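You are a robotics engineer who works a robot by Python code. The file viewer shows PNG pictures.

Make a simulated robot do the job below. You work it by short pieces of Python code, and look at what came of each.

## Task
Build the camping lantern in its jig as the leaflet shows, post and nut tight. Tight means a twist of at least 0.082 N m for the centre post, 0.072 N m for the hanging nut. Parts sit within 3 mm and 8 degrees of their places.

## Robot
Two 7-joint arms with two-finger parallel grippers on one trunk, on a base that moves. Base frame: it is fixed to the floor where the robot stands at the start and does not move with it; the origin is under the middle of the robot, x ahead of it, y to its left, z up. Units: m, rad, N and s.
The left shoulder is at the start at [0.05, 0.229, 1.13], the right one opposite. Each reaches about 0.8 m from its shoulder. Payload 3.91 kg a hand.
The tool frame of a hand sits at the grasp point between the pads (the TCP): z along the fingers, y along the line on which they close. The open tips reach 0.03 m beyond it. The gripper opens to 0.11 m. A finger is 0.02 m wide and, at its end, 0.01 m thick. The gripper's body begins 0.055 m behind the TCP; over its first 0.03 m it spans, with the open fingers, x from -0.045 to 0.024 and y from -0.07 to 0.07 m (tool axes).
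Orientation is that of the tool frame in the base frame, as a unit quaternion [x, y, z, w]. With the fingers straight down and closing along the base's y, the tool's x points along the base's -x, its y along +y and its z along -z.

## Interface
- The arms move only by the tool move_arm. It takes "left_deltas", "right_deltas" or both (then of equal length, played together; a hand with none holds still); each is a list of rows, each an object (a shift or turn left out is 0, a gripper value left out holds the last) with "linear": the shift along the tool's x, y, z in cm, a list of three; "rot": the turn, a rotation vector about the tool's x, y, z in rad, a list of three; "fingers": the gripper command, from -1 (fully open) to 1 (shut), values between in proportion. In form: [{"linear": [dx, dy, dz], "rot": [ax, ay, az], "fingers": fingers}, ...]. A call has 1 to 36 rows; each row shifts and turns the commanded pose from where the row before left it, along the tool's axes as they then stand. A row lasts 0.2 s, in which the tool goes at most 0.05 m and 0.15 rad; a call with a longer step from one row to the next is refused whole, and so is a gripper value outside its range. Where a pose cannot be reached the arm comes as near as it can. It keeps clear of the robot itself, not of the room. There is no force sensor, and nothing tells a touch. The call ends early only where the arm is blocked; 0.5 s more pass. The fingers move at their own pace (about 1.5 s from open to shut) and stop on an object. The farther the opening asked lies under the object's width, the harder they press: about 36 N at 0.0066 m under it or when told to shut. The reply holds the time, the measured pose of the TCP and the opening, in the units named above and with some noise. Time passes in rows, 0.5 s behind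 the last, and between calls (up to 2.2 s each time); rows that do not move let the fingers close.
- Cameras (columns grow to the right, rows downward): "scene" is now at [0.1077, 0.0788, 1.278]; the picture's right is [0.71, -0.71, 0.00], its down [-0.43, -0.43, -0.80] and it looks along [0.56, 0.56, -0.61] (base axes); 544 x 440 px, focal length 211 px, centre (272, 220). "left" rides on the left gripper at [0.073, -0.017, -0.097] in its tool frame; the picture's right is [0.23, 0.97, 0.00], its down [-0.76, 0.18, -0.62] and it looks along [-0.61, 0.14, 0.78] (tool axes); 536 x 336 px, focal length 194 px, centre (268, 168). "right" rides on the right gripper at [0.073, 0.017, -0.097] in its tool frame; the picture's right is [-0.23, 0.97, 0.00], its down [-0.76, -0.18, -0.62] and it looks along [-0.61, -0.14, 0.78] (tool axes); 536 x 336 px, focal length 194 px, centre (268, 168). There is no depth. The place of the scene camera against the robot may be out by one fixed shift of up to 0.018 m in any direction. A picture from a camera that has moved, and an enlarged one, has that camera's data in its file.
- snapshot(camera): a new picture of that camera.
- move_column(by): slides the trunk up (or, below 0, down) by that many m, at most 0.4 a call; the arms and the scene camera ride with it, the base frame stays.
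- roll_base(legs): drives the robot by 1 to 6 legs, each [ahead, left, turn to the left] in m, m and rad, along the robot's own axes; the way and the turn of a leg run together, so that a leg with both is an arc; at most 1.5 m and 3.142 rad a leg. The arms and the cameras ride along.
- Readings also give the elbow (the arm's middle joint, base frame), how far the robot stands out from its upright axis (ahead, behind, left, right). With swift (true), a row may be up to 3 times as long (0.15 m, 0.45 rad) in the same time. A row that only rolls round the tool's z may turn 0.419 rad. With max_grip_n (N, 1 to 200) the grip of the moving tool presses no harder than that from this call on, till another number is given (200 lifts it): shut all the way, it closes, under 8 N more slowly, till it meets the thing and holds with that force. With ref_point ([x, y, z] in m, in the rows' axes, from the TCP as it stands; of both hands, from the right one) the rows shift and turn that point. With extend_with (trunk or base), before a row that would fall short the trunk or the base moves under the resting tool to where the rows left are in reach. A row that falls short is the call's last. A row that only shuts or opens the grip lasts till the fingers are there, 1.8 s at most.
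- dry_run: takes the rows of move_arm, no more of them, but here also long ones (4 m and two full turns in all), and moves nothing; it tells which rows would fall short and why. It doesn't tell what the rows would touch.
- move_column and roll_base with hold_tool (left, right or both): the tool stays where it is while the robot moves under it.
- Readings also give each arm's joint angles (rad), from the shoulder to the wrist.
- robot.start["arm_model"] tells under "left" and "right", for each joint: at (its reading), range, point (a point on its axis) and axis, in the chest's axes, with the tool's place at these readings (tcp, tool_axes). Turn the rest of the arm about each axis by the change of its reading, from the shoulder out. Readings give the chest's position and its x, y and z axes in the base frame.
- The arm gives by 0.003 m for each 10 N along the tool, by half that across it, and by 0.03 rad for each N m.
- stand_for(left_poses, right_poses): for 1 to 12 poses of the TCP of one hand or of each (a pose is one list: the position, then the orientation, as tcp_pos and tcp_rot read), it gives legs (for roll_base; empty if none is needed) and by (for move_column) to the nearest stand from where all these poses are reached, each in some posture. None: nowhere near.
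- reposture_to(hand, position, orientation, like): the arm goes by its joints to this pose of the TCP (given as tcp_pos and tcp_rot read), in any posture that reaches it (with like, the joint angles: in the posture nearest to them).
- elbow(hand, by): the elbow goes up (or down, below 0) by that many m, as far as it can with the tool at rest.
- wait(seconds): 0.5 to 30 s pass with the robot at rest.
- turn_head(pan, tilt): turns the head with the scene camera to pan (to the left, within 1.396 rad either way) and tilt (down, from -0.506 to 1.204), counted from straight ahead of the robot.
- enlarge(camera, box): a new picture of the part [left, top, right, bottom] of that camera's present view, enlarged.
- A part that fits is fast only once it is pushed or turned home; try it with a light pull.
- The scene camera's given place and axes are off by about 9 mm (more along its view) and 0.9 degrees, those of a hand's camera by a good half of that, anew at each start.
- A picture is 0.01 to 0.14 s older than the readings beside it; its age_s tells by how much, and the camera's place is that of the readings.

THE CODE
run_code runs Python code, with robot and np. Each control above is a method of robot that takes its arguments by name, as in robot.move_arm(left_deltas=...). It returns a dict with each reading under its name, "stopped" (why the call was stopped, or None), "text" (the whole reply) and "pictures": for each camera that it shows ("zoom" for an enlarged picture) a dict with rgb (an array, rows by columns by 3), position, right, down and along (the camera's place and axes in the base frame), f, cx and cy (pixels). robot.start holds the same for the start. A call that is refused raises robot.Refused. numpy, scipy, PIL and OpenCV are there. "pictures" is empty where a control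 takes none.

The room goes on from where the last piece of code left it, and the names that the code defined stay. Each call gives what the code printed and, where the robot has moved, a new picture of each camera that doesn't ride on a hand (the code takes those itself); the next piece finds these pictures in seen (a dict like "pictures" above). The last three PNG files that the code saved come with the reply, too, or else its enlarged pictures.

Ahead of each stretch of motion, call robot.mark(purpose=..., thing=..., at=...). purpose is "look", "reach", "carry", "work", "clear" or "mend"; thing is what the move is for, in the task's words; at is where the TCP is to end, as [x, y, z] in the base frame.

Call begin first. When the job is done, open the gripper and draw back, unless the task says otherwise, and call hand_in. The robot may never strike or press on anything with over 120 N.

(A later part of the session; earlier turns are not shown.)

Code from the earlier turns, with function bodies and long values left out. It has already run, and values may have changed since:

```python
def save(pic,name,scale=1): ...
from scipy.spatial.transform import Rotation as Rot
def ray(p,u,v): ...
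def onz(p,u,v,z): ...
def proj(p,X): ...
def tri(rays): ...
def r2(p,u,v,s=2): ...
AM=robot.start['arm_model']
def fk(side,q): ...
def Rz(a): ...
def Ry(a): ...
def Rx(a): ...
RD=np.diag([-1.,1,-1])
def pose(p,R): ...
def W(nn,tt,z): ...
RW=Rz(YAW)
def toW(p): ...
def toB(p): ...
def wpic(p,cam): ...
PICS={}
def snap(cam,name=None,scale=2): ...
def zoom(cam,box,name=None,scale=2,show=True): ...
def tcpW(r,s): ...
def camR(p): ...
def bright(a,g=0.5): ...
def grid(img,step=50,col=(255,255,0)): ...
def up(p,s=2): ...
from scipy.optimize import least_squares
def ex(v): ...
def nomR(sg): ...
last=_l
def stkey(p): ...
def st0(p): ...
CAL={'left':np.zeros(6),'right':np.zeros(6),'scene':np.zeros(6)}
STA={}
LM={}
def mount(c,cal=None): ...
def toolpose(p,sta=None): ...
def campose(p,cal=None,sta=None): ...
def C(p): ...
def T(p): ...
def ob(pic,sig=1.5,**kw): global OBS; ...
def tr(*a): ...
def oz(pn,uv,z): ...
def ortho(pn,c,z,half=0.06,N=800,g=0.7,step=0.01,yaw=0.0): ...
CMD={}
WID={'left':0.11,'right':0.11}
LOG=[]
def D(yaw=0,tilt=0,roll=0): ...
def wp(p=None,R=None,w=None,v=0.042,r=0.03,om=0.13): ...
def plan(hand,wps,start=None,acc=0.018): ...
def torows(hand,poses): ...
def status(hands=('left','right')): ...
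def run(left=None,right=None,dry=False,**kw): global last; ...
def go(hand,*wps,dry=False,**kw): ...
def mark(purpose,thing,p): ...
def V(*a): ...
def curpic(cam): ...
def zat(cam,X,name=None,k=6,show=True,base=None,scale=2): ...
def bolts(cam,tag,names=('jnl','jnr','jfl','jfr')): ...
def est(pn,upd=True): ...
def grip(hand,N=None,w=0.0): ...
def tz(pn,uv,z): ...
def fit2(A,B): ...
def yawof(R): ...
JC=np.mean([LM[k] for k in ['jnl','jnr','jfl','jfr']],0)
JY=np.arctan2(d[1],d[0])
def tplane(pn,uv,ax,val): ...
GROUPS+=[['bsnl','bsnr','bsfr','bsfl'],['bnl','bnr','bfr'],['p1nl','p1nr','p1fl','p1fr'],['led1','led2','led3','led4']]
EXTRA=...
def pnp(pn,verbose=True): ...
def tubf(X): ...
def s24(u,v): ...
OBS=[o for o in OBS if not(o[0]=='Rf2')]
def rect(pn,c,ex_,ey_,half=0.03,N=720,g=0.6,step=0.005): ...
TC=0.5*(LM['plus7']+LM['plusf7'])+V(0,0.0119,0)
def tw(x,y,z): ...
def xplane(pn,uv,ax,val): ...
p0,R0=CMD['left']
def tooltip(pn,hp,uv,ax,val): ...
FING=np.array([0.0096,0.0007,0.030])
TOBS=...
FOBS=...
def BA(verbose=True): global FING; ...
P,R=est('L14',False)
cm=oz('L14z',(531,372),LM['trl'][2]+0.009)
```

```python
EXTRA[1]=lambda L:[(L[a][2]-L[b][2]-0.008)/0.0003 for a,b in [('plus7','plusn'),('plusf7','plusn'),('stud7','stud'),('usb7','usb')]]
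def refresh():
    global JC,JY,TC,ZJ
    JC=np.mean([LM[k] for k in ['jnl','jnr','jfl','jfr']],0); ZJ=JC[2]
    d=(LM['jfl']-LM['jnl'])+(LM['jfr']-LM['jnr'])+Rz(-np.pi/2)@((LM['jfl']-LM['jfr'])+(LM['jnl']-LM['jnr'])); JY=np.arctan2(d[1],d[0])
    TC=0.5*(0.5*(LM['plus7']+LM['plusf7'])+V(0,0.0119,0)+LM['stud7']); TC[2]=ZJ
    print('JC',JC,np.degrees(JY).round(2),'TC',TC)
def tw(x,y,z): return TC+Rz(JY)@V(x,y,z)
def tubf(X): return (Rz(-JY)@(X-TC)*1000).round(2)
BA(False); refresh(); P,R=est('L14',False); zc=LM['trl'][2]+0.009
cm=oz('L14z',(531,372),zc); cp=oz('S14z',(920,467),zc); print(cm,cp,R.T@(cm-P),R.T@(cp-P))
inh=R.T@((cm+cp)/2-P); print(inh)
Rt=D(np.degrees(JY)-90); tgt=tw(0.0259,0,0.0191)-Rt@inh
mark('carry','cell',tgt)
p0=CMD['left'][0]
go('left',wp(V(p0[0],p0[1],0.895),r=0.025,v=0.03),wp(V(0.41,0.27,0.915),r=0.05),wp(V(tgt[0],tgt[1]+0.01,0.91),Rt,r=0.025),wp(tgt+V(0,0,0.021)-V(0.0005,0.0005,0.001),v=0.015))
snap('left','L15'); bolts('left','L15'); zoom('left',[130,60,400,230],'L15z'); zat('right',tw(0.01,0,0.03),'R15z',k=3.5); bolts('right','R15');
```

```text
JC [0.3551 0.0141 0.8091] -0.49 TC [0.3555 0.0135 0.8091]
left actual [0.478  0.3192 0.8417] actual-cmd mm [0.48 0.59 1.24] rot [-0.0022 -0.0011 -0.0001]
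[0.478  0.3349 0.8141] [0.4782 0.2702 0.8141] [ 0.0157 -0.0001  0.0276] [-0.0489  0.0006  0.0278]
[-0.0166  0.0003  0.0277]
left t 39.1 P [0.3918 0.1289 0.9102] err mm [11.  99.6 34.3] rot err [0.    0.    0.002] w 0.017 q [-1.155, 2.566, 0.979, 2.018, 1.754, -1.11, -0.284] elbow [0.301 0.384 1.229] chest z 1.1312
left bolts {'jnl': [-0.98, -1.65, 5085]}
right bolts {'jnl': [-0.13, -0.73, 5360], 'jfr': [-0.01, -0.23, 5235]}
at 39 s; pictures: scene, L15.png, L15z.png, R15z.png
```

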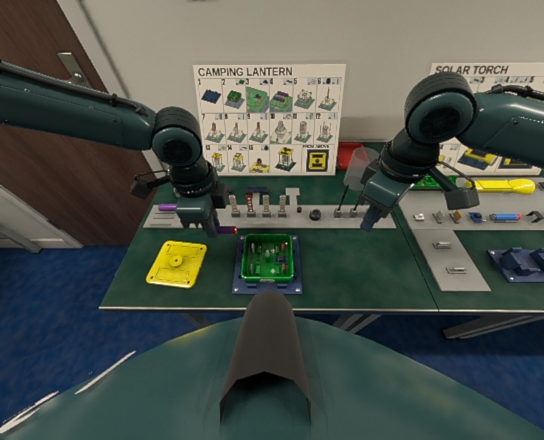

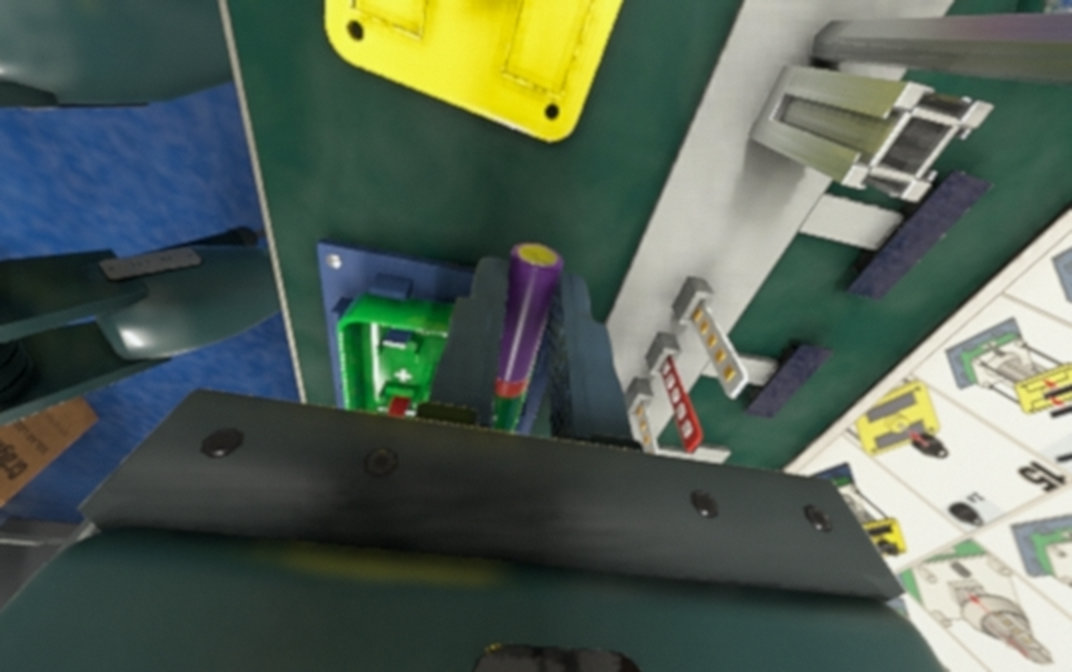

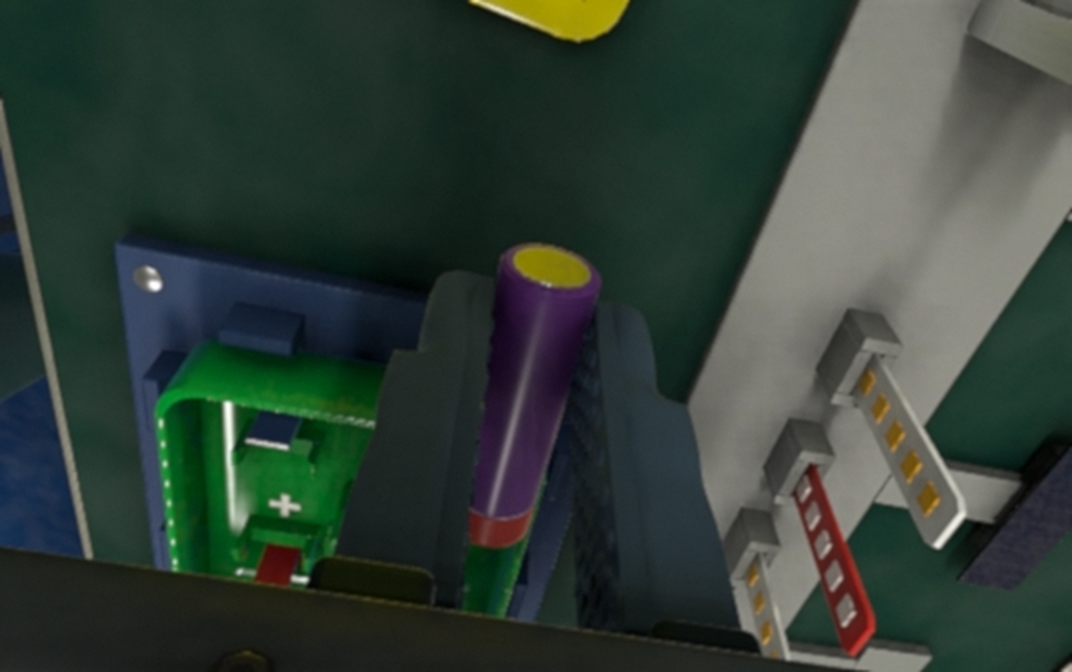

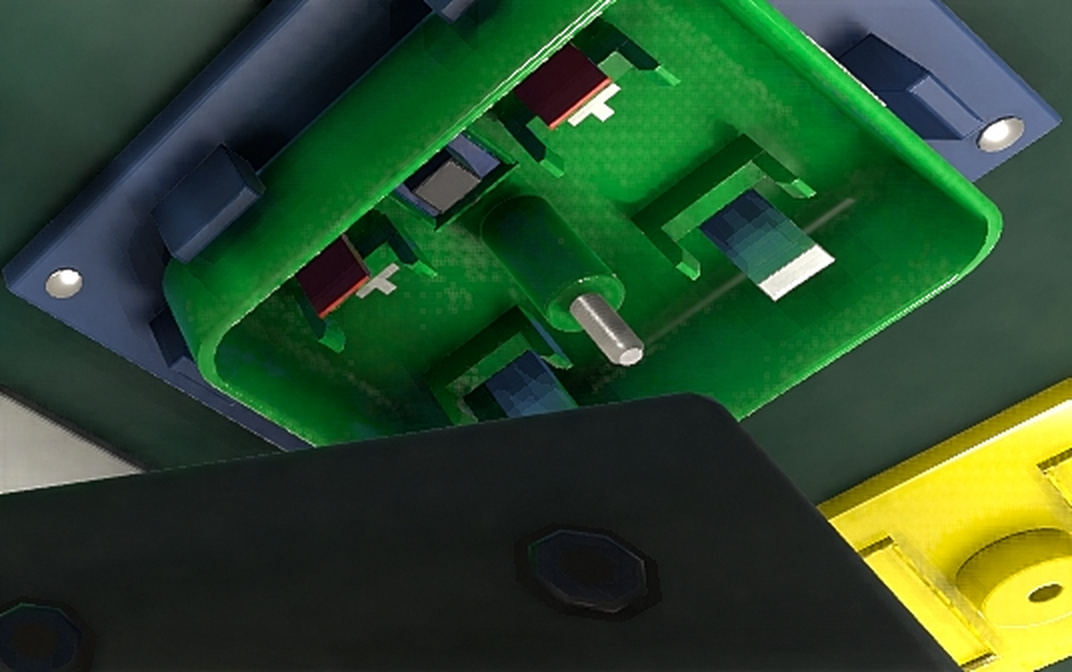

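```python
print(last['text'])
RNG=np.array(AM['left']['range'])
def chest(): return toW(last['chest position'])*V(0,0,1)
def fkW(side,q,cz=None):
    P,R,pts=fk(side,q); c=chest() if cz is None else V(0,0,cz); return P+c,R,pts+c
def ik(side,P,R,q0,wq=0.01,cz=None):
    def res(q):
        p,r,_=fkW(side,q,cz); return np.concatenate([(p-P)*10,Rot.from_matrix(r@R.T).as_rotvec()*2,(q-q0)*wq])
    s=least_squares(res,np.clip(q0,RNG[:,0]+1e-3,RNG[:,1]-1e-3),bounds=(RNG[:,0],RNG[:,1])); return s.x,np.abs(s.fun[:6]).max()
qn=np.array(last['left_joint angles'])
print(fkW('left',qn)[0])
for Pt in [V(0.381,0.03,0.93),V(0.38,0.1,1.0),V(0.38,0.2,1.0)]:
  for like in [V(1.4,0.35,-1.55,1.9,1.4,-1.55,0.0),V(1.9,0.5,-2.1,1.9,1.7,-1.1,0.0)]:
    q,e=ik('left',Pt,Rt,like); 
    path=np.array([fkW('left',qn+(q-qn)*s)[0] for s in np.linspace(0,1,9)])
    print(Pt,q.round(2),round(e,4)); print(path.round(2).T)
```

```text
time: 39.1
left_tcp_pos: [0.4572, 0.6853, 0.9102]
left_tcp_rot: [0.552, 0.834, 0.0, 0.0]
left_width: 0.017
left_joint angles: [-1.155, 2.566, 0.979, 2.018, 1.754, -1.11, -0.284]
left_elbow: [0.2731, 0.8833, 1.2292]
left hand out of reach, approached as far as the arm can: row 8 (row 8: joint 1, 2 at its end (1 is at the shoulder); short by 0.007 m and 0.0 rad)
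right_tcp_pos: [0.5718, 0.3878, 0.9508]
right_tcp_rot: [-0.563, 0.826, -0.001, 0.001]
right_width: 0.0215
right_joint angles: [1.429, 0.911, -1.374, 2.129, 1.541, -1.688, 0.419]
right_elbow: [0.5649, 0.0907, 1.1038]
left joints allow a turn about the tool's z of: [2.618, -3.142]
trunk travel left (down, up): [-0.35, 0.153]
robot x, y, heading: [0.15, 0.4121, 0.408]
stands out: [0.45, 0.295, 0.454, 0.525]
chest position: [0.1461, 0.4107, 1.1312]
chest axes: [[0.9175, 0.3978, 0.0002], [-0.3978, 0.9175, 0.0], [-0.0001, -0.0001, 1.0]]
head pan, tilt: [0.002, 0.901]
[0.3934 0.1282 0.9104]
[0.381 0.03  0.93 ] [ 1.47  0.39 -1.5   1.9   1.49 -1.63 -0.07] 0.0
[[0.39 0.43 0.41 0.37 0.37 0.39 0.4  0.39 0.38]
 [0.13 0.28 0.39 0.43 0.39 0.3  0.19 0.09 0.03]
 [0.91 0.96 0.97 0.94 0.9  0.87 0.88 0.91 0.93]]
[0.381 0.03  0.93 ] [ 1.92  0.31 -1.98  1.9   1.81 -1.19 -0.1 ] 0.0
[[0.39 0.43 0.41 0.39 0.4  0.41 0.41 0.38 0.38]
 [0.13 0.29 0.39 0.41 0.34 0.22 0.1  0.03 0.03]
 [0.91 0.96 0.97 0.94 0.9  0.9  0.92 0.93 0.93]]
[0.38 0.1  1.  ] [ 1.58  0.6  -1.38  2.02  1.66 -1.74 -0.16] 0.0
[[0.39 0.43 0.41 0.37 0.36 0.38 0.39 0.39 0.38]
 [0.13 0.27 0.38 0.42 0.4  0.33 0.23 0.15 0.1 ]
 [0.91 0.96 0.99 0.98 0.95 0.93 0.94 0.97 1.  ]]
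[0.38 0.1  1.  ] [ 2.07  0.57 -1.94  2.02  1.92 -1.33 -0.25] 0.0
[[0.39 0.43 0.41 0.38 0.38 0.4  0.4  0.38 0.38]
 [0.13 0.28 0.38 0.41 0.36 0.26 0.16 0.1  0.1 ]
 [0.91 0.97 0.99 0.98 0.95 0.95 0.97 0.99 1.  ]]
[0.38 0.2  1.  ] [ 1.56  0.93 -1.36  2.11  1.67 -1.75 -0.39] 0.0
[[0.39 0.42 0.41 0.37 0.35 0.35 0.37 0.38 0.38]
 [0.13 0.26 0.37 0.42 0.42 0.38 0.31 0.25 0.2 ]
 [0.91 0.96 1.   1.   0.98 0.96 0.96 0.97 1.  ]]
[0.38 0.2  1.  ] [ 2.14  0.89 -2.03  2.11  1.87 -1.4  -0.47] 0.0
[[0.39 0.43 0.4  0.37 0.36 0.37 0.38 0.38 0.38]
 [0.13 0.28 0.38 0.42 0.4  0.33 0.25 0.2  0.2 ]
 [0.91 0.97 1.   0.99 0.96 0.95 0.96 0.98 1.  ]]
at 39 s; pictures: none, as the robot has not moved
```

```python
P,R=tcpW(last,'left'); CMD['left']=(P.copy(),Rt.copy())
# better pictures of tower and post while the camera is here
zoom('left',[365,10,536,117],'L15t',show=False); zoom('left',[150,0,330,80],'L15c',show=False)
PT=np.array([[0.016,0,0.028],[-0.049,0,0.028],[0,0.02,0.03],[0,-0.02,0.03],[-0.045,0.07,-0.055],[-0.045,-0.07,-0.055],[0.024,0.07,-0.055],[0.024,-0.07,-0.055],[0.09,-0.02,-0.08]])
def sweep(qa,qb):
    for s in np.linspace(0,1,11):
        p,r,pts=fkW('left',qa+(qb-qa)*s); X=p+PT@r.T
        print(round(s,1),p.round(3),'minz',X[:,2].min().round(3),'maxx',X[:,0].max().round(3),'tilt',np.degrees(np.arccos(-r[2,2])).round(0),'elbow',pts[3].round(2))
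Pa=V(0.38,0.27,0.99); qa,e=ik('left',Pa,Rt,qn); print(qa,e)
Pb=V(0.381,0.10,0.99); qb,e=ik('left',Pb,Rt,V(1.6,0.5,-1.6,2.0,1.6,-1.5,-0.1)); print(qb,e)
sweep(qa,qb)
```

```text
[-0.9107  2.0632  0.9653  2.1088  1.8225 -1.4172 -0.6609] 3.0774254577425886e-05
[ 1.6942  0.6177 -1.5454  2.0192  1.7036 -1.6142 -0.1736] 6.4019193024567045e-06
code55:8: RuntimeWarning: invalid value encountered in arccos
  print(round(s,1),p.round(3),'minz',X[:,2].min().round(3),'maxx',X[:,0].max().round(3),'tilt',np.degrees(np.arccos(-r[2,2])).round(0),'elbow',pts[3].round(2))
0.0 [0.38 0.27 0.99] minz 0.96 maxx 0.45 tilt nan elbow [0.18 0.49 1.22]
0.1 [0.373 0.329 0.999] minz 0.968 maxx 0.45 tilt 2.0 elbow [0.13 0.52 1.22]
0.2 [0.361 0.364 0.994] minz 0.964 maxx 0.44 tilt 5.0 elbow [0.09 0.53 1.19]
0.3 [0.353 0.372 0.979] minz 0.949 maxx 0.432 tilt 11.0 elbow [0.07 0.54 1.15]
0.4 [0.354 0.354 0.962] minz 0.93 maxx 0.434 tilt 18.0 elbow [0.07 0.54 1.11]
0.5 [0.364 0.314 0.95 ] minz 0.919 maxx 0.445 tilt 24.0 elbow [0.1  0.53 1.07]
0.6 [0.375 0.261 0.949] minz 0.918 maxx 0.459 tilt 28.0 elbow [0.14 0.51 1.04]
0.7 [0.383 0.203 0.958] minz 0.926 maxx 0.468 tilt 28.0 elbow [0.19 0.49 1.04]
0.8 [0.383 0.152 0.97 ] minz 0.939 maxx 0.467 tilt 23.0 elbow [0.24 0.46 1.06]
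0.9 [0.38  0.115 0.981] minz 0.95 maxx 0.459 tilt 14.0 elbow [0.29 0.43 1.1 ]
1.0 [0.381 0.1   0.99 ] minz 0.96 maxx 0.451 tilt nan elbow [0.31 0.39 1.16]
at 39 s; pictures: 213_zoom.png, 214_zoom.png
```

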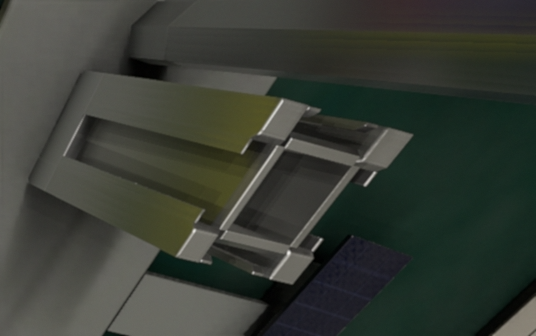

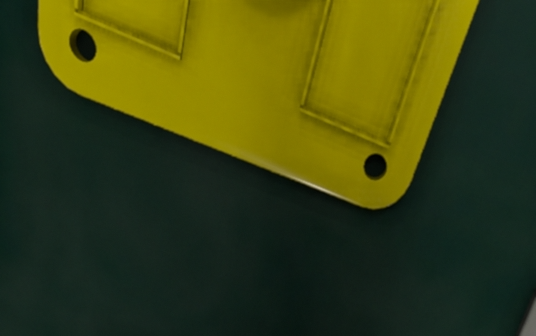

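```python
def run(left=None,right=None,dry=False,**kw):
    global last
    pl={k:list(v) for k,v in [('left',left),('right',right)] if v}
    N=max(len(v) for v in pl.values())
    for v in pl.values(): v+= [v[-1]]*(N-len(v))
    if dry:
        st_=int(np.ceil(N/35)); r=robot.dry_run(**{k+'_deltas':torows(k,v[::-st_][::-1]) for k,v in pl.items()}); print(N,'rows:',r['text']); return 'every row is in reach' in r['text']
    for i in range(0,N,36):
        r=robot.move_arm(**{k+'_deltas':torows(k,v[i:i+36]) for k,v in pl.items()},**kw); last=r
        for k,v in pl.items():
            e=v[i:i+36][-1]; CMD[k]=(e[0].copy(),e[1].copy()); WID[k]=e[2]; LOG.append((k,r['time'],CMD[k],tcpW(r,k),r[k+'_joint angles']))
        if r['stopped'] or 'out of reach' in r['text']:
            print('STOPPED',r['stopped']); print(r['text'])
            for k in pl: CMD[k]=tcpW(r,k)
            raise RuntimeError('short')
    status(pl.keys()); return r
def go(hand,*wps,dry=False,check=False,**kw):
    pl=plan(hand,list(wps))
    if check and not run(**{hand:pl},dry=True): raise RuntimeError('not in reach')
    return run(**{hand:pl},dry=dry,**kw)
def repose(hand,P,R,like):
    global last
    r=robot.reposture_to(hand=hand,position=[float(x) for x in toB(P)],orientation=[float(x) for x in Rot.from_matrix(RW@R).as_quat()],like=[float(x) for x in like]); last=r
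    CMD[hand]=(np.array(P,float),R.copy()); print(r['stopped']); status([hand])
mark('mend','cell',Pb)
go('left',wp(Pa),check=True)
repose('left',Pb,Rt,qb)
snap('left','L16')
```

```text
6 rows: every row is in reach
left t 40.6 P [0.3834 0.275  0.9935] err mm [3.4 5.  3.5] rot err [-0.0044 -0.0005 -0.0008] w 0.017 q [-0.764, 2.115, 0.791, 2.091, 1.888, -1.339, -0.71] elbow [0.177 0.488 1.245] chest z 1.1304
Traceback (most recent call last):
  File "code56", line 27, in <module>
    repose('left',Pb,Rt,qb)
    ~~~~~~^^^^^^^^^^^^^^^^^
  File "code56", line 23, in repose
    r=robot.reposture_to(hand=hand,position=[float(x) for x in toB(P)],orientation=[float(x) for x in Rot.from_matrix(RW@R).as_quat()],like=[float(x) for x in like]); last=r
Refused: it found no way there; nothing moved
at 41 s; pictures: scene
```

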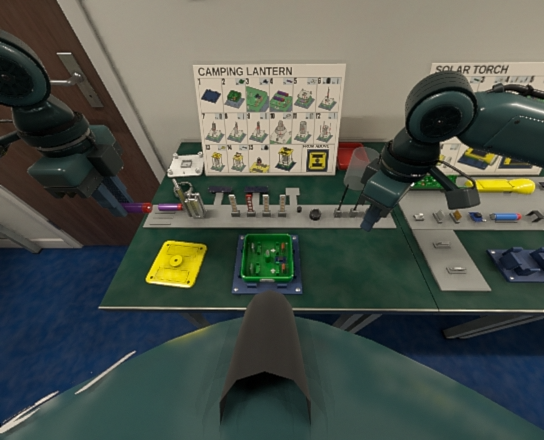

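```python
qn=np.array(last['left_joint angles'])
def score(qa,qb):
    S=[fkW('left',qa+(qb-qa)*s) for s in np.linspace(0,1,21)]; X=np.array([s[0] for s in S]); tl=max(np.degrees(np.arccos(min(1,-s[1][2,2]))) for s in S)
    a,b=X[0],X[-1]; d=b-a; tt=np.clip((X-a)@d/(d@d),0,1); dev=np.linalg.norm(X-a-tt[:,None]*d,axis=1).max()
    return dict(dev=round(dev,3),sink=round(min(a[2],b[2])-X[:,2].min(),3),tilt=round(tl),maxx=X[:,0].max().round(3))
cands=[]
for Pb in [V(0.381,0.10,0.99),V(0.38,0.2,0.97),V(0.38,0.25,1.0),V(0.36,0.30,0.99)]:
    for like in [V(1.3,0.8,-1.2,2.0,1.6,-1.8,-0.3),V(1.7,0.8,-1.6,2.0,1.7,-1.6,-0.3),V(2.0,0.8,-1.9,2.0,1.8,-1.4,-0.3),V(2.3,0.9,-2.2,2.0,1.9,-1.2,-0.4)]:
        q,e=ik('left',Pb,Rt,like); print(Pb,q.round(2),round(e,3),score(qn,q)); cands.append((Pb,q))
print(robot.dry_run(left_deltas=torows('left',plan('left',[wp(V(0.381,0.03,0.93))])))['text'])
```

```text
[0.381 0.1   0.99 ] [ 1.41  0.57 -1.23  2.02  1.56 -1.86 -0.16] 0.0 {'dev': np.float64(0.112), 'sink': np.float64(0.052), 'tilt': 23, 'maxx': np.float64(0.383)}
[0.381 0.1   0.99 ] [ 1.72  0.62 -1.58  2.02  1.72 -1.59 -0.18] 0.0 {'dev': np.float64(0.1), 'sink': np.float64(0.039), 'tilt': 29, 'maxx': np.float64(0.385)}
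[0.381 0.1   0.99 ] [ 1.97  0.59 -1.86  2.02  1.85 -1.38 -0.22] 0.0 {'dev': np.float64(0.092), 'sink': np.float64(0.03), 'tilt': 35, 'maxx': np.float64(0.387)}
[0.381 0.1   0.99 ] [ 2.19  0.51 -2.1   2.02  1.99 -1.19 -0.3 ] 0.0 {'dev': np.float64(0.083), 'sink': np.float64(0.024), 'tilt': 42, 'maxx': np.float64(0.387)}
[0.38 0.2  0.97] [ 1.33  0.91 -1.18  2.12  1.54 -1.81 -0.4 ] 0.0 {'dev': np.float64(0.118), 'sink': np.float64(0.026), 'tilt': 14, 'maxx': np.float64(0.383)}
[0.38 0.2  0.97] [ 1.69  0.95 -1.61  2.12  1.66 -1.59 -0.4 ] 0.0 {'dev': np.float64(0.111), 'sink': np.float64(0.022), 'tilt': 19, 'maxx': np.float64(0.383)}
[0.38 0.2  0.97] [ 1.98  0.91 -1.94  2.12  1.76 -1.41 -0.43] 0.0 {'dev': np.float64(0.104), 'sink': np.float64(0.021), 'tilt': 25, 'maxx': np.float64(0.383)}
[0.38 0.2  0.97] [ 2.22  0.82 -2.24  2.12  1.87 -1.22 -0.48] 0.0 {'dev': np.float64(0.095), 'sink': np.float64(0.019), 'tilt': 31, 'maxx': np.float64(0.383)}
[0.38 0.25 1.  ] [ 1.36  1.05 -1.11  2.11  1.62 -1.86 -0.53] 0.0 {'dev': np.float64(0.122), 'sink': np.float64(0.021), 'tilt': 11, 'maxx': np.float64(0.383)}
[0.38 0.25 1.  ] [ 1.75  1.09 -1.57  2.11  1.72 -1.67 -0.55] 0.0 {'dev': np.float64(0.118), 'sink': np.float64(0.023), 'tilt': 16, 'maxx': np.float64(0.383)}
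[0.38 0.25 1.  ] [ 2.05  1.07 -1.92  2.11  1.8  -1.52 -0.58] 0.0 {'dev': np.float64(0.114), 'sink': np.float64(0.025), 'tilt': 20, 'maxx': np.float64(0.383)}
[0.38 0.25 1.  ] [ 2.32  0.98 -2.26  2.11  1.9  -1.36 -0.63] 0.0 {'dev': np.float64(0.106), 'sink': np.float64(0.028), 'tilt': 26, 'maxx': np.float64(0.383)}
[0.36 0.3  0.99] [ 1.32  1.25 -1.11  2.16  1.63 -1.8  -0.67] 0.0 {'dev': np.float64(0.097), 'sink': np.float64(0.013), 'tilt': 7, 'maxx': np.float64(0.383)}
[0.36 0.3  0.99] [ 1.73  1.28 -1.58  2.16  1.69 -1.67 -0.69] 0.0 {'dev': np.float64(0.099), 'sink': np.float64(0.017), 'tilt': 10, 'maxx': np.float64(0.383)}
[0.36 0.3  0.99] [ 2.05  1.26 -1.94  2.16  1.74 -1.57 -0.7 ] 0.0 {'dev': np.float64(0.097), 'sink': np.float64(0.022), 'tilt': 14, 'maxx': np.float64(0.383)}
[0.36 0.3  0.99] [ 2.37  1.19 -2.31  2.16  1.81 -1.44 -0.73] 0.0 {'dev': np.float64(0.092), 'sink': np.float64(0.027), 'tilt': 19, 'maxx': np.float64(0.383)}
left hand would fall short: row 6, 7, 8 (row 6: joint 1, 2 at its end (1 is at the shoulder); short by 0.041 m and 0.0 rad; another posture of the arm reaches the last pose; with extend_with the robot looks for a place from which the rows are in reach)
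at 41 s; pictures: scene
```

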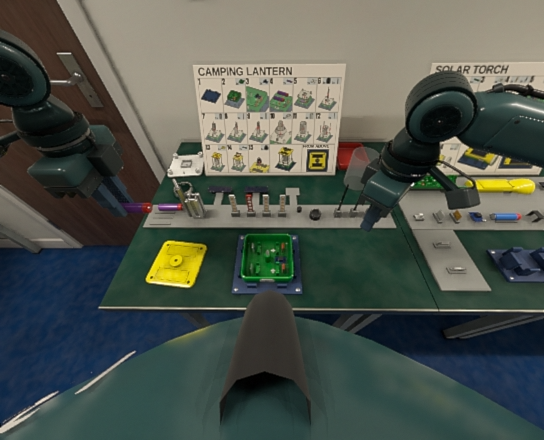

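```python
done=False
for Pb in [V(0.38,0.2,1.0),V(0.38,0.25,1.0),V(0.36,0.30,1.0)]:
    for like in [V(1.3,0.9,-1.2,2.0,1.6,-1.8,-0.4),V(1.7,0.9,-1.6,2.0,1.7,-1.6,-0.4)]:
        q,e=ik('left',Pb,Rt,like)
        try:
            mark('mend','cell',Pb); repose('left',Pb,Rt,q); done=True; print('ok',Pb,q); break
        except robot.Refused as ex_: print(Pb,q.round(2),ex_)
    if done: break
```

```text
[0.38 0.2  1.  ] [ 1.39  0.9  -1.16  2.11  1.62 -1.87 -0.38] it found no way there; nothing moved
[0.38 0.2  1.  ] [ 1.75  0.94 -1.57  2.11  1.73 -1.64 -0.41] it found no way there; nothing moved
[0.38 0.25 1.  ] [ 1.37  1.05 -1.13  2.11  1.62 -1.85 -0.53] it found no way there; nothing moved
[0.38 0.25 1.  ] [ 1.75  1.09 -1.57  2.11  1.72 -1.66 -0.55] it found no way there; nothing moved
[0.36 0.3  1.  ] [ 1.35  1.24 -1.1   2.16  1.65 -1.82 -0.67] it found no way there; nothing moved
[0.36 0.3  1.  ] [ 1.75  1.27 -1.56  2.16  1.72 -1.69 -0.69] it found no way there; nothing moved
at 41 s; pictures: scene
```

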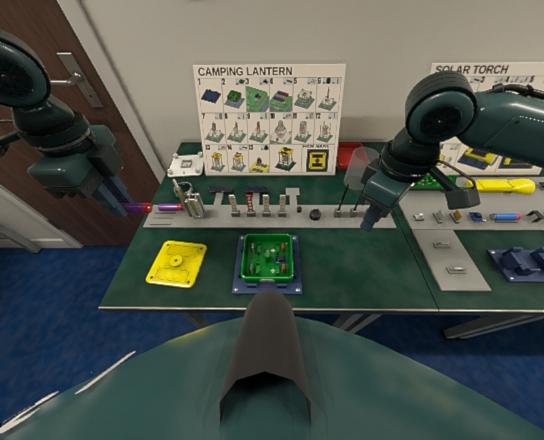

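```python
def repose(hand,P,R,like=None):
    global last
    kw={} if like is None else dict(like=[float(x) for x in like])
    r=robot.reposture_to(hand=hand,position=[float(x) for x in toB(P)],orientation=[float(x) for x in Rot.from_matrix(RW@R).as_quat()],**kw); last=r
    CMD[hand]=(np.array(P,float),R.copy()); print(r['stopped']); status([hand])
done=False
for Pb in [V(0.381,0.04,1.0),V(0.38,0.07,1.04)]:
    try:
        mark('mend','cell',Pb); repose('left',Pb,Rt); done=True; print('ok',Pb); break
    except robot.Refused as ex_: print(Pb,ex_)
```

```text
[0.381 0.04  1.   ] it found no way there; nothing moved
[0.38 0.07 1.04] it found no way there; nothing moved
at 41 s; pictures: scene
```

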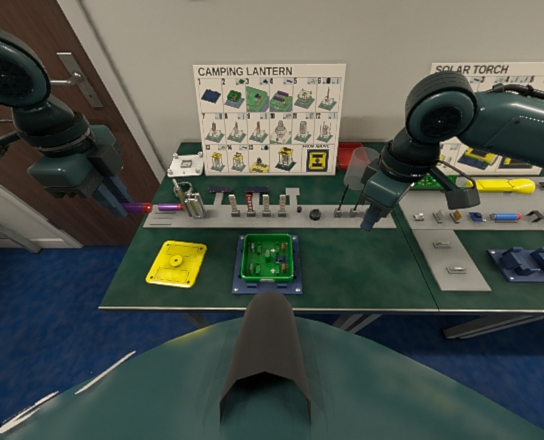

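```python
P,R=tcpW(last,'left'); 
def dry(hand,*wps):
    pl=plan(hand,list(wps)); st_=int(np.ceil(len(pl)/35))
    return robot.dry_run(**{hand+'_deltas':torows(hand,pl[::-st_][::-1])})['text']
endp=V(0.381,0.03,0.91)
for via in [V(0.34,0.40,0.99),V(0.33,0.45,0.95),V(0.30,0.40,0.90),V(0.34,0.45,0.89),V(0.30,0.36,0.88),V(0.33,0.52,0.90),V(0.28,0.45,0.87)]:
    print(via,dry('left',wp(via,r=0.02),wp(V(0.36,0.2,0.9)),wp(endp))[:110])
# where does the elbow circle pass through the straight-out pose?
for q1,q3 in [(0,0.0),(0,0.15),(0,0.3)]:
  for q4 in [1.9,2.1,2.25]:
    q=V(q1,np.pi/2,q3,q4,0,0,0); pts=fkW('left',q)[2]; print(q3,q4,'TCP',(pts[5]-V(0,0,0.19)).round(3))
```

```text
[0.34 0.4  0.99] left hand would fall short: row 11, 12, 13, 14 (row 11: joint 1, 2 at its end (1 is at the shoulder); short by
[0.33 0.45 0.95] left hand would fall short: row 13, 14, 15, 16 (row 13: joint 1, 2 at its end (1 is at the shoulder); short by
[0.3 0.4 0.9] every row is in reach
[0.34 0.45 0.89] left hand would fall short: row 14, 15, 16, 17 (row 14: joint 1, 2 at its end (1 is at the shoulder); short by
[0.3  0.36 0.88] left hand would fall short: row 11, 12, 13, 14 (row 11: joint 1, 2 at its end (1 is at the shoulder); short by
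[0.33 0.52 0.9 ] left hand would fall short: row 18, 19, 20 (row 18: joint 1, 2 at its end (1 is at the shoulder); short by 0.0
[0.28 0.45 0.87] left hand would fall short: row 15, 16, 17, 18 (row 15: joint 1, 2 at its end (1 is at the shoulder); short by
0.0 1.9 TCP [0.36  0.461 0.94 ]
0.0 2.1 TCP [0.339 0.405 0.94 ]
0.0 2.25 TCP [0.316 0.366 0.94 ]
0.15 1.9 TCP [0.357 0.461 0.987]
0.15 2.1 TCP [0.336 0.405 0.984]
0.15 2.25 TCP [0.313 0.366 0.98 ]
0.3 1.9 TCP [0.346 0.461 1.032]
0.3 2.1 TCP [0.326 0.405 1.026]
0.3 2.25 TCP [0.304 0.366 1.019]
at 41 s; pictures: scene
```

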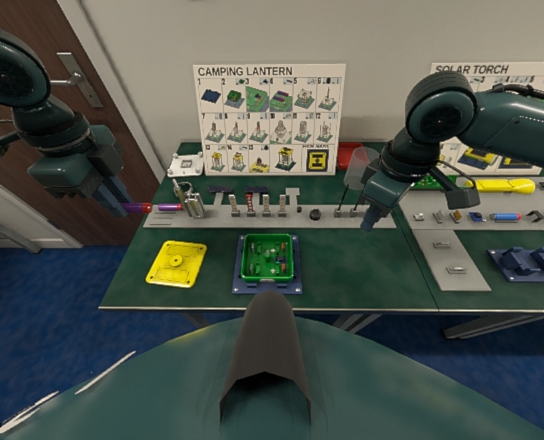

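```python
P,R=tcpW(last,'left'); CMD['left']=(P-V(0.0005,0.0005,0.001),Rt.copy())
Pc=V(0.315,0.366,0.955)
mark('mend','cell',Pc)
go('left',wp(Pc),check=True)
last=robot.elbow(hand='left',by=-0.17); print(last['text'][:400]); status(['left'])
```

```text
5 rows: every row is in reach
left t 42.0 P [0.3151 0.3623 0.9538] err mm [ 0.1 -3.7 -1.2] rot err [-0.0034 -0.0022 -0.0008] w 0.017 q [-0.574, 1.583, 0.625, 2.258, 1.611, -1.602, -0.888] elbow [0.073 0.541 1.133] chest z 1.1304
time: 42.4
left_tcp_pos: [0.2944, 0.8691, 0.9538]
left_tcp_rot: [0.553, 0.833, -0.001, 0.001]
left_width: 0.017
left_joint angles: [-0.576, 1.583, 0.625, 2.257, 1.613, -1.6, -0.887]
left_elbow: [0.001, 0.9367, 1.1328]
left hand out of reach, approached as far as the arm can: row 1
right_tcp_pos: [0.5719, 0.3877, 0.9507]
right_tcp_rot: [-0.562, 0.827, -0.001, 0.001]
right_width: 0.0215
right_joint 
left t 42.4 P [0.3153 0.3622 0.9538] err mm [ 0.3 -3.8 -1.2] rot err [-0.0028  0.0006 -0.0008] w 0.017 q [-0.576, 1.583, 0.625, 2.257, 1.613, -1.6, -0.887] elbow [0.073 0.541 1.133] chest z 1.1304
at 42 s; pictures: scene
```

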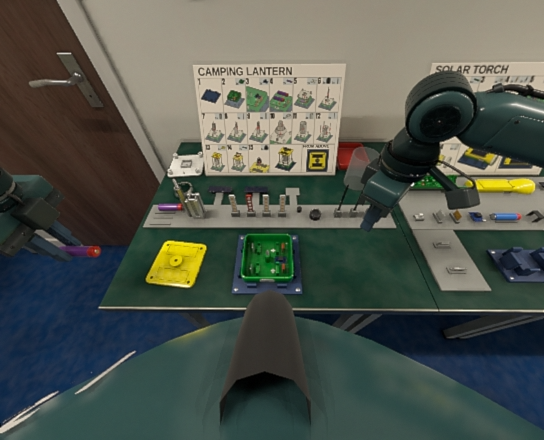

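```python
qn=np.array(last['left_joint angles']); P,R=tcpW(last,'left'); CMD['left']=(P.copy(),Rt.copy())
for via in [P+V(-0.02,0,-0.03),P+V(0,-0.02,-0.04),P+V(-0.03,-0.02,-0.05),P+V(-0.015,0.01,-0.05)]:
    print(via,dry('left',wp(via,r=0.02),wp(V(0.36,0.2,0.9)),wp(endp))[:110])
done=False
for Pb,like in [(V(0.36,0.2,0.94),V(1.3,0.9,-1.3,2.1,1.55,-1.7,-0.4)),(V(0.34,0.28,0.95),V(1.2,1.2,-1.2,2.2,1.55,-1.7,-0.6)),(V(0.32,0.34,0.95),V(1.0,1.4,-1.0,2.2,1.55,-1.7,-0.8))]:
    q,e=ik('left',Pb,Rt,like); print(Pb,q.round(2),score(qn,q))
    try:
        mark('mend','cell',Pb); repose('left',Pb,Rt,q); done=True; print('ok',Pb); break
    except robot.Refused as ex_: print(ex_)
```

```text
[0.2953 0.3622 0.9238] every row is in reach
[0.3153 0.3422 0.9138] left hand would fall short: row 8, 9, 10, 11 (row 8: joint 1, 2 at its end (1 is at the shoulder); short by 0.
[0.2853 0.3422 0.9038] every row is in reach
[0.3003 0.3722 0.9038] every row is in reach
[0.36 0.2  0.94] [ 1.32  0.96 -1.29  2.2   1.5  -1.71 -0.36] {'dev': np.float64(0.029), 'sink': np.float64(0.02), 'tilt': 13, 'maxx': np.float64(0.36)}
it found no way there; nothing moved
[0.34 0.28 0.95] [ 1.24  1.25 -1.16  2.27  1.55 -1.7  -0.59] {'dev': np.float64(0.015), 'sink': np.float64(0.012), 'tilt': 6, 'maxx': np.float64(0.34)}
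it found no way there; nothing moved
[0.32 0.34 0.95] [ 1.02  1.48 -0.97  2.28  1.57 -1.65 -0.8 ] {'dev': np.float64(0.005), 'sink': np.float64(0.001), 'tilt': 1, 'maxx': np.float64(0.32)}
None
left t 45.8 P [0.3191 0.3395 0.9503] err mm [-0.9 -0.5  0.3] rot err [-0.0034 -0.0022  0.0037] w 0.017 q [-1.175, 1.653, 1.281, 2.271, 1.663, -1.625, -0.798] elbow [0.094 0.538 1.12 ] chest z 1.109
ok [0.32 0.34 0.95]
at 46 s; pictures: scene
```

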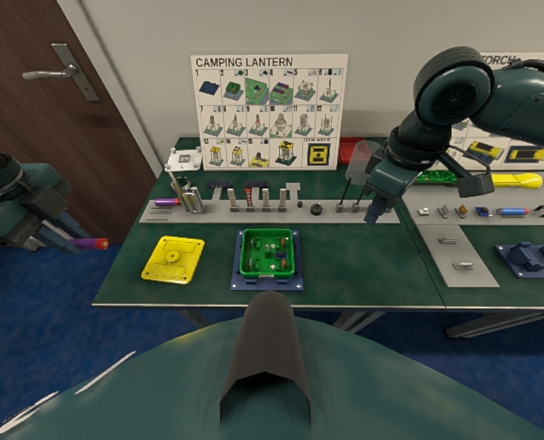

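```python
P=CMD['left'][0].copy()
for d in [(-0.03,0.01,-0.03),(-0.03,0.0,-0.05),(-0.04,0.02,-0.04),(-0.05,0.01,-0.05),(-0.02,0.03,-0.05),(-0.04,0.02,-0.06),(-0.06,0.02,-0.06),(-0.05,0.0,-0.07),(-0.04,0.04,-0.07)]:
    via=P+V(*d); print(d,dry('left',wp(via,r=0.02),wp(V(0.34,0.22,0.89)),wp(endp))[:110])
```

```text
(-0.03, 0.01, -0.03) left hand would fall short: row 8, 9, 10, 11 (row 8: joint 1, 2 at its end (1 is at the shoulder); short by 0.
(-0.03, 0.0, -0.05) left hand would fall short: row 9, 10, 11 (row 9: joint 1, 2 at its end (1 is at the shoulder); short by 0.041
(-0.04, 0.02, -0.04) left hand would fall short: row 9, 10, 11, 12 (row 9: joint 1, 2 at its end (1 is at the shoulder); short by 0
(-0.05, 0.01, -0.05) left hand would fall short: row 9, 10, 11, 12 (row 9: joint 1, 2 at its end (1 is at the shoulder); short by 0
(-0.02, 0.03, -0.05) left hand would fall short: row 9, 10, 11, 12 (row 9: joint 1, 2 at its end (1 is at the shoulder); short by 0
(-0.04, 0.02, -0.06) left hand would fall short: row 10, 11, 12 (row 10: joint 1, 2 at its end (1 is at the shoulder); short by 0.0
(-0.06, 0.02, -0.06) left hand would fall short: row 10, 11, 12 (row 10: joint 1, 2 at its end (1 is at the shoulder); short by 0.0
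(-0.05, 0.0, -0.07) left hand would fall short: row 9, 10, 11, 12 (row 9: joint 1, 2 at its end (1 is at the shoulder); short by 0
(-0.04, 0.04, -0.07) left hand would fall short: row 10, 11, 12, 13 (row 10: joint 1, 2 at its end (1 is at the shoulder); short by
at 46 s; pictures: scene
```

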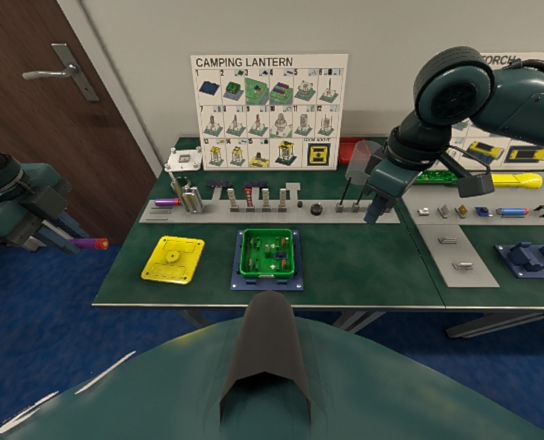

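```python
def jac(side,q,cz):
    m=AM[side]; R=np.eye(3); p=np.zeros(3); ax=[];pt=[]
    for i in range(7):
        a=np.array(m['axis'][i]);a=a/np.linalg.norm(a); c=np.array(m['point'][i]); ax.append(R@a);pt.append(R@c+p)
        Ri=Rot.from_rotvec(a*(q[i]-m['at'][i])).as_matrix(); p=R@(c-Ri@c)+p; R=R@Ri
    P=R@np.array(m['tcp'])+p; J=np.array([np.concatenate([np.cross(a,P-c),a]) for a,c in zip(ax,pt)]).T
    return P+V(0,0,cz),R@np.array(m['tool_axes']).T,J
def sim(side,q,poses,cz=1.131,lam=0.02):
    q=np.array(q,float); out=[]
    for p,Rn,_ in poses:
        for it in range(6):
            P,R,J=jac(side,q,cz); e=np.concatenate([p-P,Rot.from_matrix(Rn@R.T).as_rotvec()])
            free=np.ones(7,bool)
            for _ in range(2):
                Jf=J*free; dq=Jf.T@np.linalg.solve(Jf@Jf.T+lam**2*np.eye(6),e)
                free&=~(((q<=RNG[:,0])&(dq<0))|((q>=RNG[:,1])&(dq>0)))
            q=np.clip(q+dq*min(1,0.15/(np.abs(dq).max()+1e-9)),RNG[:,0],RNG[:,1])
        out.append(q.copy())
    return np.array(out),np.linalg.norm(e[:3])
st=(V(0.3162,0.414,1.0839),RD)
print(sim('left',robot.start['left_joint angles'],plan('left',[wp(V(0.459,0.336,0.96),D(-80),r=0.06),wp(V(0.479,0.321,0.872),D(-90.5))],start=st))[0][-1],'real [-1.082, 2.346, 0.616, 1.642, 1.922, -0.991, -1.005]')
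print(sim('left',[-0.764, 2.115, 0.791, 2.091, 1.888, -1.339, -0.71],plan('left',[wp(V(0.315,0.362,0.954))],start=(V(0.3834,0.275,0.9935),Rt)))[0][-1],'real [-0.574, 1.583, 0.625, 2.258, 1.611, -1.602, -0.888]')
print(sim('right',robot.start['right_joint angles'],plan('right',[wp(V(0.335,-0.14,0.99),D(-14),r=0.08),wp(V(0.348,-0.1765,0.895),D(-18.5))],start=(V(0.2834,0.0489,1.0737),RD)))[0][-1],'real [1.379, 0.916, -1.534, 2.222, 1.412, -1.548, 1.634]')
```

```text
[-1.0832  2.3406  0.6146  1.6464  1.9196 -0.9873 -1.0038] real [-1.082, 2.346, 0.616, 1.642, 1.922, -0.991, -1.005]
[-0.5939  1.5826  0.6379  2.2593  1.6062 -1.5987 -0.8836] real [-0.574, 1.583, 0.625, 2.258, 1.611, -1.602, -0.888]
[ 1.3193  0.907  -1.4609  2.2241  1.3943 -1.5936  1.6295] real [1.379, 0.916, -1.534, 2.222, 1.412, -1.548, 1.634]
at 46 s; pictures: none, as the robot has not moved
```

```python
import time
qn=np.array(last['left_joint angles']); P=CMD['left'][0].copy(); cz=last['chest position'][2]
def line(pts,step=0.025):
    out=[]
    for a,b in zip(pts[:-1],pts[1:]):
        n_=int(np.ceil(np.linalg.norm(b-a)/step)); out+=[(a+(b-a)*(i+1)/n_,Rt,0) for i in range(n_)]
    return out
rng=np.random.default_rng(0); res=[]; t0=time.time(); goal=V(0.36,0.17,0.91)
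while time.time()-t0<40:
    v1=V(rng.uniform(0.25,0.34),rng.uniform(0.28,0.42),rng.uniform(0.92,1.08)); v2=V(rng.uniform(0.25,0.34),rng.uniform(0.22,0.40),rng.uniform(0.89,1.05))
    pts=[P,v1,v2,goal]; L=sum(np.linalg.norm(b-a) for a,b in zip(pts[:-1],pts[1:]))
    if L>0.42: continue
    Q,e=sim('left',qn,line(pts),cz)
    if e<0.002 and Q[-1,1]<1.4: res.append((L,v1,v2,Q[-1],Q[:,3].max(),np.abs(np.diff(Q,axis=0)).max()))
res.sort(key=lambda r:r[0]); print(len(res))
for r in res[:12]: print(round(r[0],3),r[1].round(3),r[2].round(3),r[3].round(2),round(r[4],2),round(r[5],2))
```

```text
0
at 46 s; pictures: none, as the robot has not moved
```

```python
for pts in [[P,V(0.27,0.37,0.95),V(0.27,0.37,1.06),V(0.33,0.25,1.02),goal],[P,V(0.27,0.40,0.90),V(0.26,0.38,1.0),V(0.33,0.25,1.0),goal],[P,V(0.31,0.42,1.08),V(0.31,0.40,0.9),V(0.33,0.25,0.95),goal]]:
    ps=line(pts,0.03);Q,e=sim('left',qn,ps,cz); print(e)
    for p_,q in zip(ps,Q): print(p_[0].round(3),q.round(2),fkW('left',q,cz)[2][3].round(2))
```

```text
4.032468548566553e-11
[0.295 0.355 0.95 ] [-1.15  1.54  1.28  2.33  1.65 -1.68 -0.85] [0.06 0.54 1.11]
[0.27 0.37 0.95] [-1.14  1.41  1.3   2.38  1.64 -1.73 -0.91] [0.03 0.54 1.09]
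[0.27  0.37  0.978] [-1.09  1.44  1.36  2.37  1.72 -1.8  -0.89] [0.03 0.54 1.09]
[0.27  0.37  1.005] [-1.04  1.47  1.42  2.34  1.8  -1.88 -0.88] [0.04 0.54 1.1 ]
[0.27  0.37  1.032] [-0.99  1.5   1.47  2.3   1.88 -1.95 -0.85] [0.05 0.54 1.11]
[0.27 0.37 1.06] [-0.99  1.55  1.56  2.26  1.95 -2.01 -0.83] [0.06 0.54 1.12]
[0.282 0.346 1.052] [-1.01  1.62  1.53  2.28  1.95 -1.94 -0.75] [0.08 0.54 1.13]
[0.294 0.322 1.044] [-1.04  1.7   1.51  2.29  1.94 -1.87 -0.68] [0.1  0.53 1.14]
[0.306 0.298 1.036] [-1.07  1.79  1.49  2.29  1.93 -1.8  -0.61] [0.13 0.53 1.15]
[0.318 0.274 1.028] [-1.09  1.88  1.47  2.27  1.91 -1.74 -0.54] [0.15 0.52 1.16]
[0.33 0.25 1.02] [-1.12  1.98  1.45  2.25  1.9  -1.69 -0.48] [0.18 0.51 1.17]
[0.336 0.234 0.998] [-1.15  2.03  1.4   2.26  1.85 -1.62 -0.44] [0.19 0.5  1.17]
[0.342 0.218 0.976] [-1.15  2.1   1.32  2.26  1.8  -1.53 -0.4 ] [0.21 0.49 1.17]
[0.348 0.202 0.954] [-1.15  2.17  1.23  2.24  1.76 -1.44 -0.36] [0.23 0.47 1.18]
[0.354 0.186 0.932] [-1.15  2.25  1.15  2.22  1.73 -1.34 -0.32] [0.24 0.46 1.19]
[0.36 0.17 0.91] [-1.15  2.34  1.06  2.19  1.7  -1.25 -0.29] [0.26 0.44 1.19]
2.943115356179814e-11
[0.308 0.355 0.938] [-1.15  1.57  1.22  2.29  1.62 -1.62 -0.85] [0.07 0.54 1.11]
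[0.295 0.37  0.925] [-1.15  1.49  1.19  2.31  1.57 -1.62 -0.91] [0.05 0.54 1.1 ]
[0.283 0.385 0.912] [-1.15  1.41  1.16  2.32  1.53 -1.62 -0.98] [0.02 0.54 1.09]
[0.27 0.4  0.9 ] [-1.15  1.33  1.13  2.32  1.48 -1.62 -1.05] [0.   0.53 1.08]
[0.268 0.395 0.925] [-1.11  1.33  1.2   2.34  1.55 -1.7  -1.03] [0.   0.53 1.08]
[0.265 0.39  0.95 ] [-1.07  1.35  1.26  2.36  1.62 -1.77 -0.99] [0.01 0.54 1.08]
[0.262 0.385 0.975] [-1.03  1.37  1.32  2.36  1.7  -1.84 -0.96] [0.02 0.54 1.08]
[0.26 0.38 1.  ] [-0.99  1.4   1.37  2.35  1.78 -1.9  -0.92] [0.03 0.54 1.09]
[0.274 0.354 1.   ] [-1.    1.51  1.35  2.36  1.8  -1.84 -0.81] [0.05 0.54 1.11]
[0.288 0.328 1.   ] [-1.01  1.62  1.33  2.36  1.82 -1.78 -0.72] [0.08 0.54 1.12]
[0.302 0.302 1.   ] [-1.02  1.74  1.32  2.34  1.84 -1.71 -0.63] [0.11 0.53 1.14]
[0.316 0.276 1.   ] [-1.04  1.86  1.31  2.31  1.85 -1.66 -0.56] [0.14 0.52 1.16]
[0.33 0.25 1.  ] [-1.06  1.97  1.31  2.28  1.86 -1.61 -0.49] [0.17 0.51 1.17]
[0.336 0.234 0.982] [-1.1   2.03  1.29  2.27  1.82 -1.55 -0.44] [0.19 0.5  1.17]
[0.342 0.218 0.964] [-1.15  2.1   1.27  2.26  1.77 -1.49 -0.4 ] [0.21 0.49 1.17]
[0.348 0.202 0.946] [-1.15  2.17  1.2   2.25  1.74 -1.41 -0.36] [0.23 0.47 1.18]
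[0.354 0.186 0.928] [-1.15  2.26  1.13  2.22  1.72 -1.33 -0.32] [0.25 0.46 1.19]
[0.36 0.17 0.91] [-1.15  2.34  1.06  2.19  1.7  -1.25 -0.29] [0.26 0.44 1.19]
2.2532875318629747e-11
[0.318 0.353 0.972] [-1.13  1.62  1.32  2.25  1.71 -1.7  -0.85] [0.08 0.54 1.12]
[0.317 0.367 0.993] [-1.09  1.6   1.36  2.21  1.75 -1.78 -0.89] [0.08 0.54 1.12]
[0.315 0.38  1.015] [-1.05  1.59  1.39  2.17  1.78 -1.85 -0.93] [0.07 0.54 1.12]
[0.313 0.393 1.037] [-1.01  1.59  1.43  2.12  1.81 -1.92 -0.97] [0.07 0.54 1.12]
[0.312 0.407 1.058] [-0.98  1.59  1.46  2.07  1.83 -1.99 -1.  ] [0.07 0.54 1.12]
[0.31 0.42 1.08] [-0.28  1.63  0.8   2.01  1.86 -2.01 -1.05] [0.07 0.54 1.14]
[0.31  0.417 1.054] [-0.3   1.56  0.78  2.06  1.81 -2.   -1.04] [0.07 0.54 1.12]
[0.31  0.414 1.029] [-0.33  1.52  0.75  2.1   1.75 -1.96 -1.04] [0.06 0.54 1.1 ]
[0.31  0.411 1.003] [-0.36  1.48  0.72  2.14  1.69 -1.92 -1.04] [0.06 0.54 1.09]
[0.31  0.409 0.977] [-0.39  1.44  0.68  2.17  1.63 -1.87 -1.04] [0.05 0.54 1.08]
[0.31  0.406 0.951] [-0.43  1.41  0.63  2.19  1.57 -1.81 -1.04] [0.05 0.54 1.07]
[0.31  0.403 0.926] [-0.47  1.4   0.58  2.2   1.51 -1.75 -1.04] [0.05 0.54 1.06]
[0.31 0.4  0.9 ] [-0.5   1.39  0.52  2.2   1.45 -1.68 -1.04] [0.04 0.54 1.06]
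[0.313 0.375 0.908] [-0.47  1.51  0.46  2.24  1.52 -1.6  -0.94] [0.06 0.54 1.09]
[0.317 0.35  0.917] [-0.48  1.66  0.43  2.27  1.6  -1.48 -0.84] [0.08 0.54 1.13]
[0.32  0.325 0.925] [-0.51  1.81  0.45  2.3   1.67 -1.38 -0.75] [0.11 0.53 1.17]
[0.323 0.3   0.933] [-0.56  1.93  0.5   2.31  1.74 -1.3  -0.68] [0.13 0.52 1.2 ]
[0.327 0.275 0.942] [-0.61  2.04  0.56  2.32  1.8  -1.25 -0.61] [0.15 0.5  1.22]
[0.33 0.25 0.95] [-0.64  2.15  0.63  2.31  1.86 -1.2  -0.54] [0.17 0.48 1.24]
[0.338 0.23  0.94 ] [-0.71  2.24  0.66  2.29  1.85 -1.14 -0.49] [0.19 0.46 1.25]
[0.345 0.21  0.93 ] [-0.78  2.33  0.7   2.26  1.85 -1.08 -0.43] [0.22 0.45 1.26]
[0.352 0.19  0.92 ] [-0.84  2.41  0.73  2.23  1.85 -1.03 -0.39] [0.24 0.43 1.26]
[0.36 0.17 0.91] [-0.89  2.5   0.75  2.19  1.85 -1.   -0.34] [0.26 0.4  1.26]
at 46 s; pictures: none, as the robot has not moved
```

```python
def elbowsim(side,q,by,cz):
    q=q.copy(); P0,R0,_=jac(side,q,cz); z0=fkW(side,q,cz)[2][3,2]
    for i in range(400):
        J=jac(side,q,cz)[2]; nv=np.linalg.svd(J)[2][-1]
        dz=fkW(side,q+nv*1e-3,cz)[2][3,2]-fkW(side,q,cz)[2][3,2]
        qn_=sim(side,q+nv*0.02*np.sign(dz*by),[(P0,R0,0)],cz)[0][-1]
        if (qn_<RNG[:,0]+0.03).sum()>(q<RNG[:,0]+0.03).sum(): break
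        q=qn_
        if abs(fkW(side,q,cz)[2][3,2]-z0)>=abs(by): break
    return q
for v1,by in [(V(0.275,0.36,0.92),-0.08),(V(0.265,0.36,0.92),-0.08),(V(0.27,0.36,0.91),-0.10),(V(0.275,0.37,0.93),-0.06)]:
    Q,e=sim('left',qn,line([P,v1]),cz); q=elbowsim('left',Q[-1],by,cz); print(v1,Q[-1].round(2),'->',q.round(2),fkW('left',q,cz)[2][3].round(3))
    Q,e=sim('left',q,line([v1,V(0.36,0.12,0.91),V(0.381,0.03,0.89)]),cz); print('   max q2',Q[:,1].max().round(2),'end',Q[-1].round(2),fkW('left',Q[-1],cz)[2][3].round(3),e)
```

```text
[0.275 0.36  0.92 ] [-1.15  1.44  1.18  2.39  1.55 -1.63 -0.87] -> [-0.27  1.23  0.43  2.39  1.45 -1.91 -0.89] [0.043 0.524 1.013]
   max q2 1.38 end [ 1.07  0.3  -1.12  1.9   1.17 -1.97 -0.17] [0.318 0.303 0.971] 1.3620868519990226e-11
[0.265 0.36  0.92 ] [-1.15  1.41  1.19  2.42  1.55 -1.64 -0.88] -> [-0.33  1.21  0.51  2.42  1.45 -1.93 -0.9 ] [0.033 0.522 1.008]
   max q2 2.57 end [-1.15  2.57  1.11  2.11  1.77 -1.19 -0.16] [0.3   0.383 1.211] 0.08161759342425778
[0.27 0.36 0.91] [-1.15  1.42  1.14  2.41  1.52 -1.61 -0.88] -> [-0.26  1.15  0.42  2.41  1.39 -1.96 -0.92] [0.038 0.515 0.989]
   max q2 1.29 end [ 1.07  0.3  -1.12  1.9   1.17 -1.97 -0.17] [0.318 0.303 0.971] 1.3621135632420635e-11
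[0.275 0.37  0.93 ] [-1.15  1.42  1.23  2.37  1.58 -1.66 -0.92] -> [-0.39  1.29  0.58  2.37  1.5  -1.87 -0.92] [0.036 0.53  1.032]
   max q2 2.57 end [-1.15  2.57  1.11  2.11  1.77 -1.19 -0.16] [0.3   0.383 1.211] 0.08161759342425647
at 46 s; pictures: none, as the robot has not moved
```

```python
v1=V(0.276,0.36,0.90)
mark('mend','cell',v1)
go('left',wp(v1),check=True)
last=robot.elbow(hand='left',by=-0.10); print(last['text'][:330]); status(['left'])
qn=np.array(last['left_joint angles']); cz=last['chest position'][2]
Q,e=sim('left',qn,line([v1,V(0.36,0.12,0.905),V(0.381,0.03,0.89)]),cz); print('max q2',Q[:,1].max().round(2),'end',Q[-1].round(2),e)
print(dry('left',wp(V(0.36,0.12,0.905)),wp(V(0.381,0.03,0.89))))
```

```text
4 rows: every row is in reach
left t 47.0 P [0.2753 0.3584 0.9   ] err mm [-0.7 -1.6 -0. ] rot err [-0.0034 -0.0022  0.002 ] w 0.017 q [-1.18, 1.452, 1.105, 2.391, 1.484, -1.546, -0.864] elbow [0.035 0.539 1.096] chest z 1.1125
time: 48.7
left_tcp_pos: [0.2588, 0.8498, 0.8995]
left_tcp_rot: [0.553, 0.833, 0.0, -0.002]
left_width: 0.017
left_joint angles: [-0.284, 1.194, 0.361, 2.389, 1.36, -1.871, -0.913]
left_elbow: [-0.0239, 0.9042, 1.0056]
right_tcp_pos: [0.572, 0.3878, 0.9511]
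right_tcp_rot: [-0.562, 0.827, -0.001, 0.001]
right_width: 0.0215
right_
left t 48.7 P [0.275  0.3586 0.8995] err mm [-1.  -1.4 -0.5] rot err [ 0.0034  0.0022 -0.0008] w 0.017 q [-0.284, 1.194, 0.361, 2.389, 1.36, -1.871, -0.913] elbow [0.037 0.521 1.006] chest z 1.1126
max q2 1.29 end [ 1.04  0.29 -1.11  1.9   1.15 -1.98 -0.18] 1.3633481734885128e-11
every row is in reach
at 49 s; pictures: scene
```

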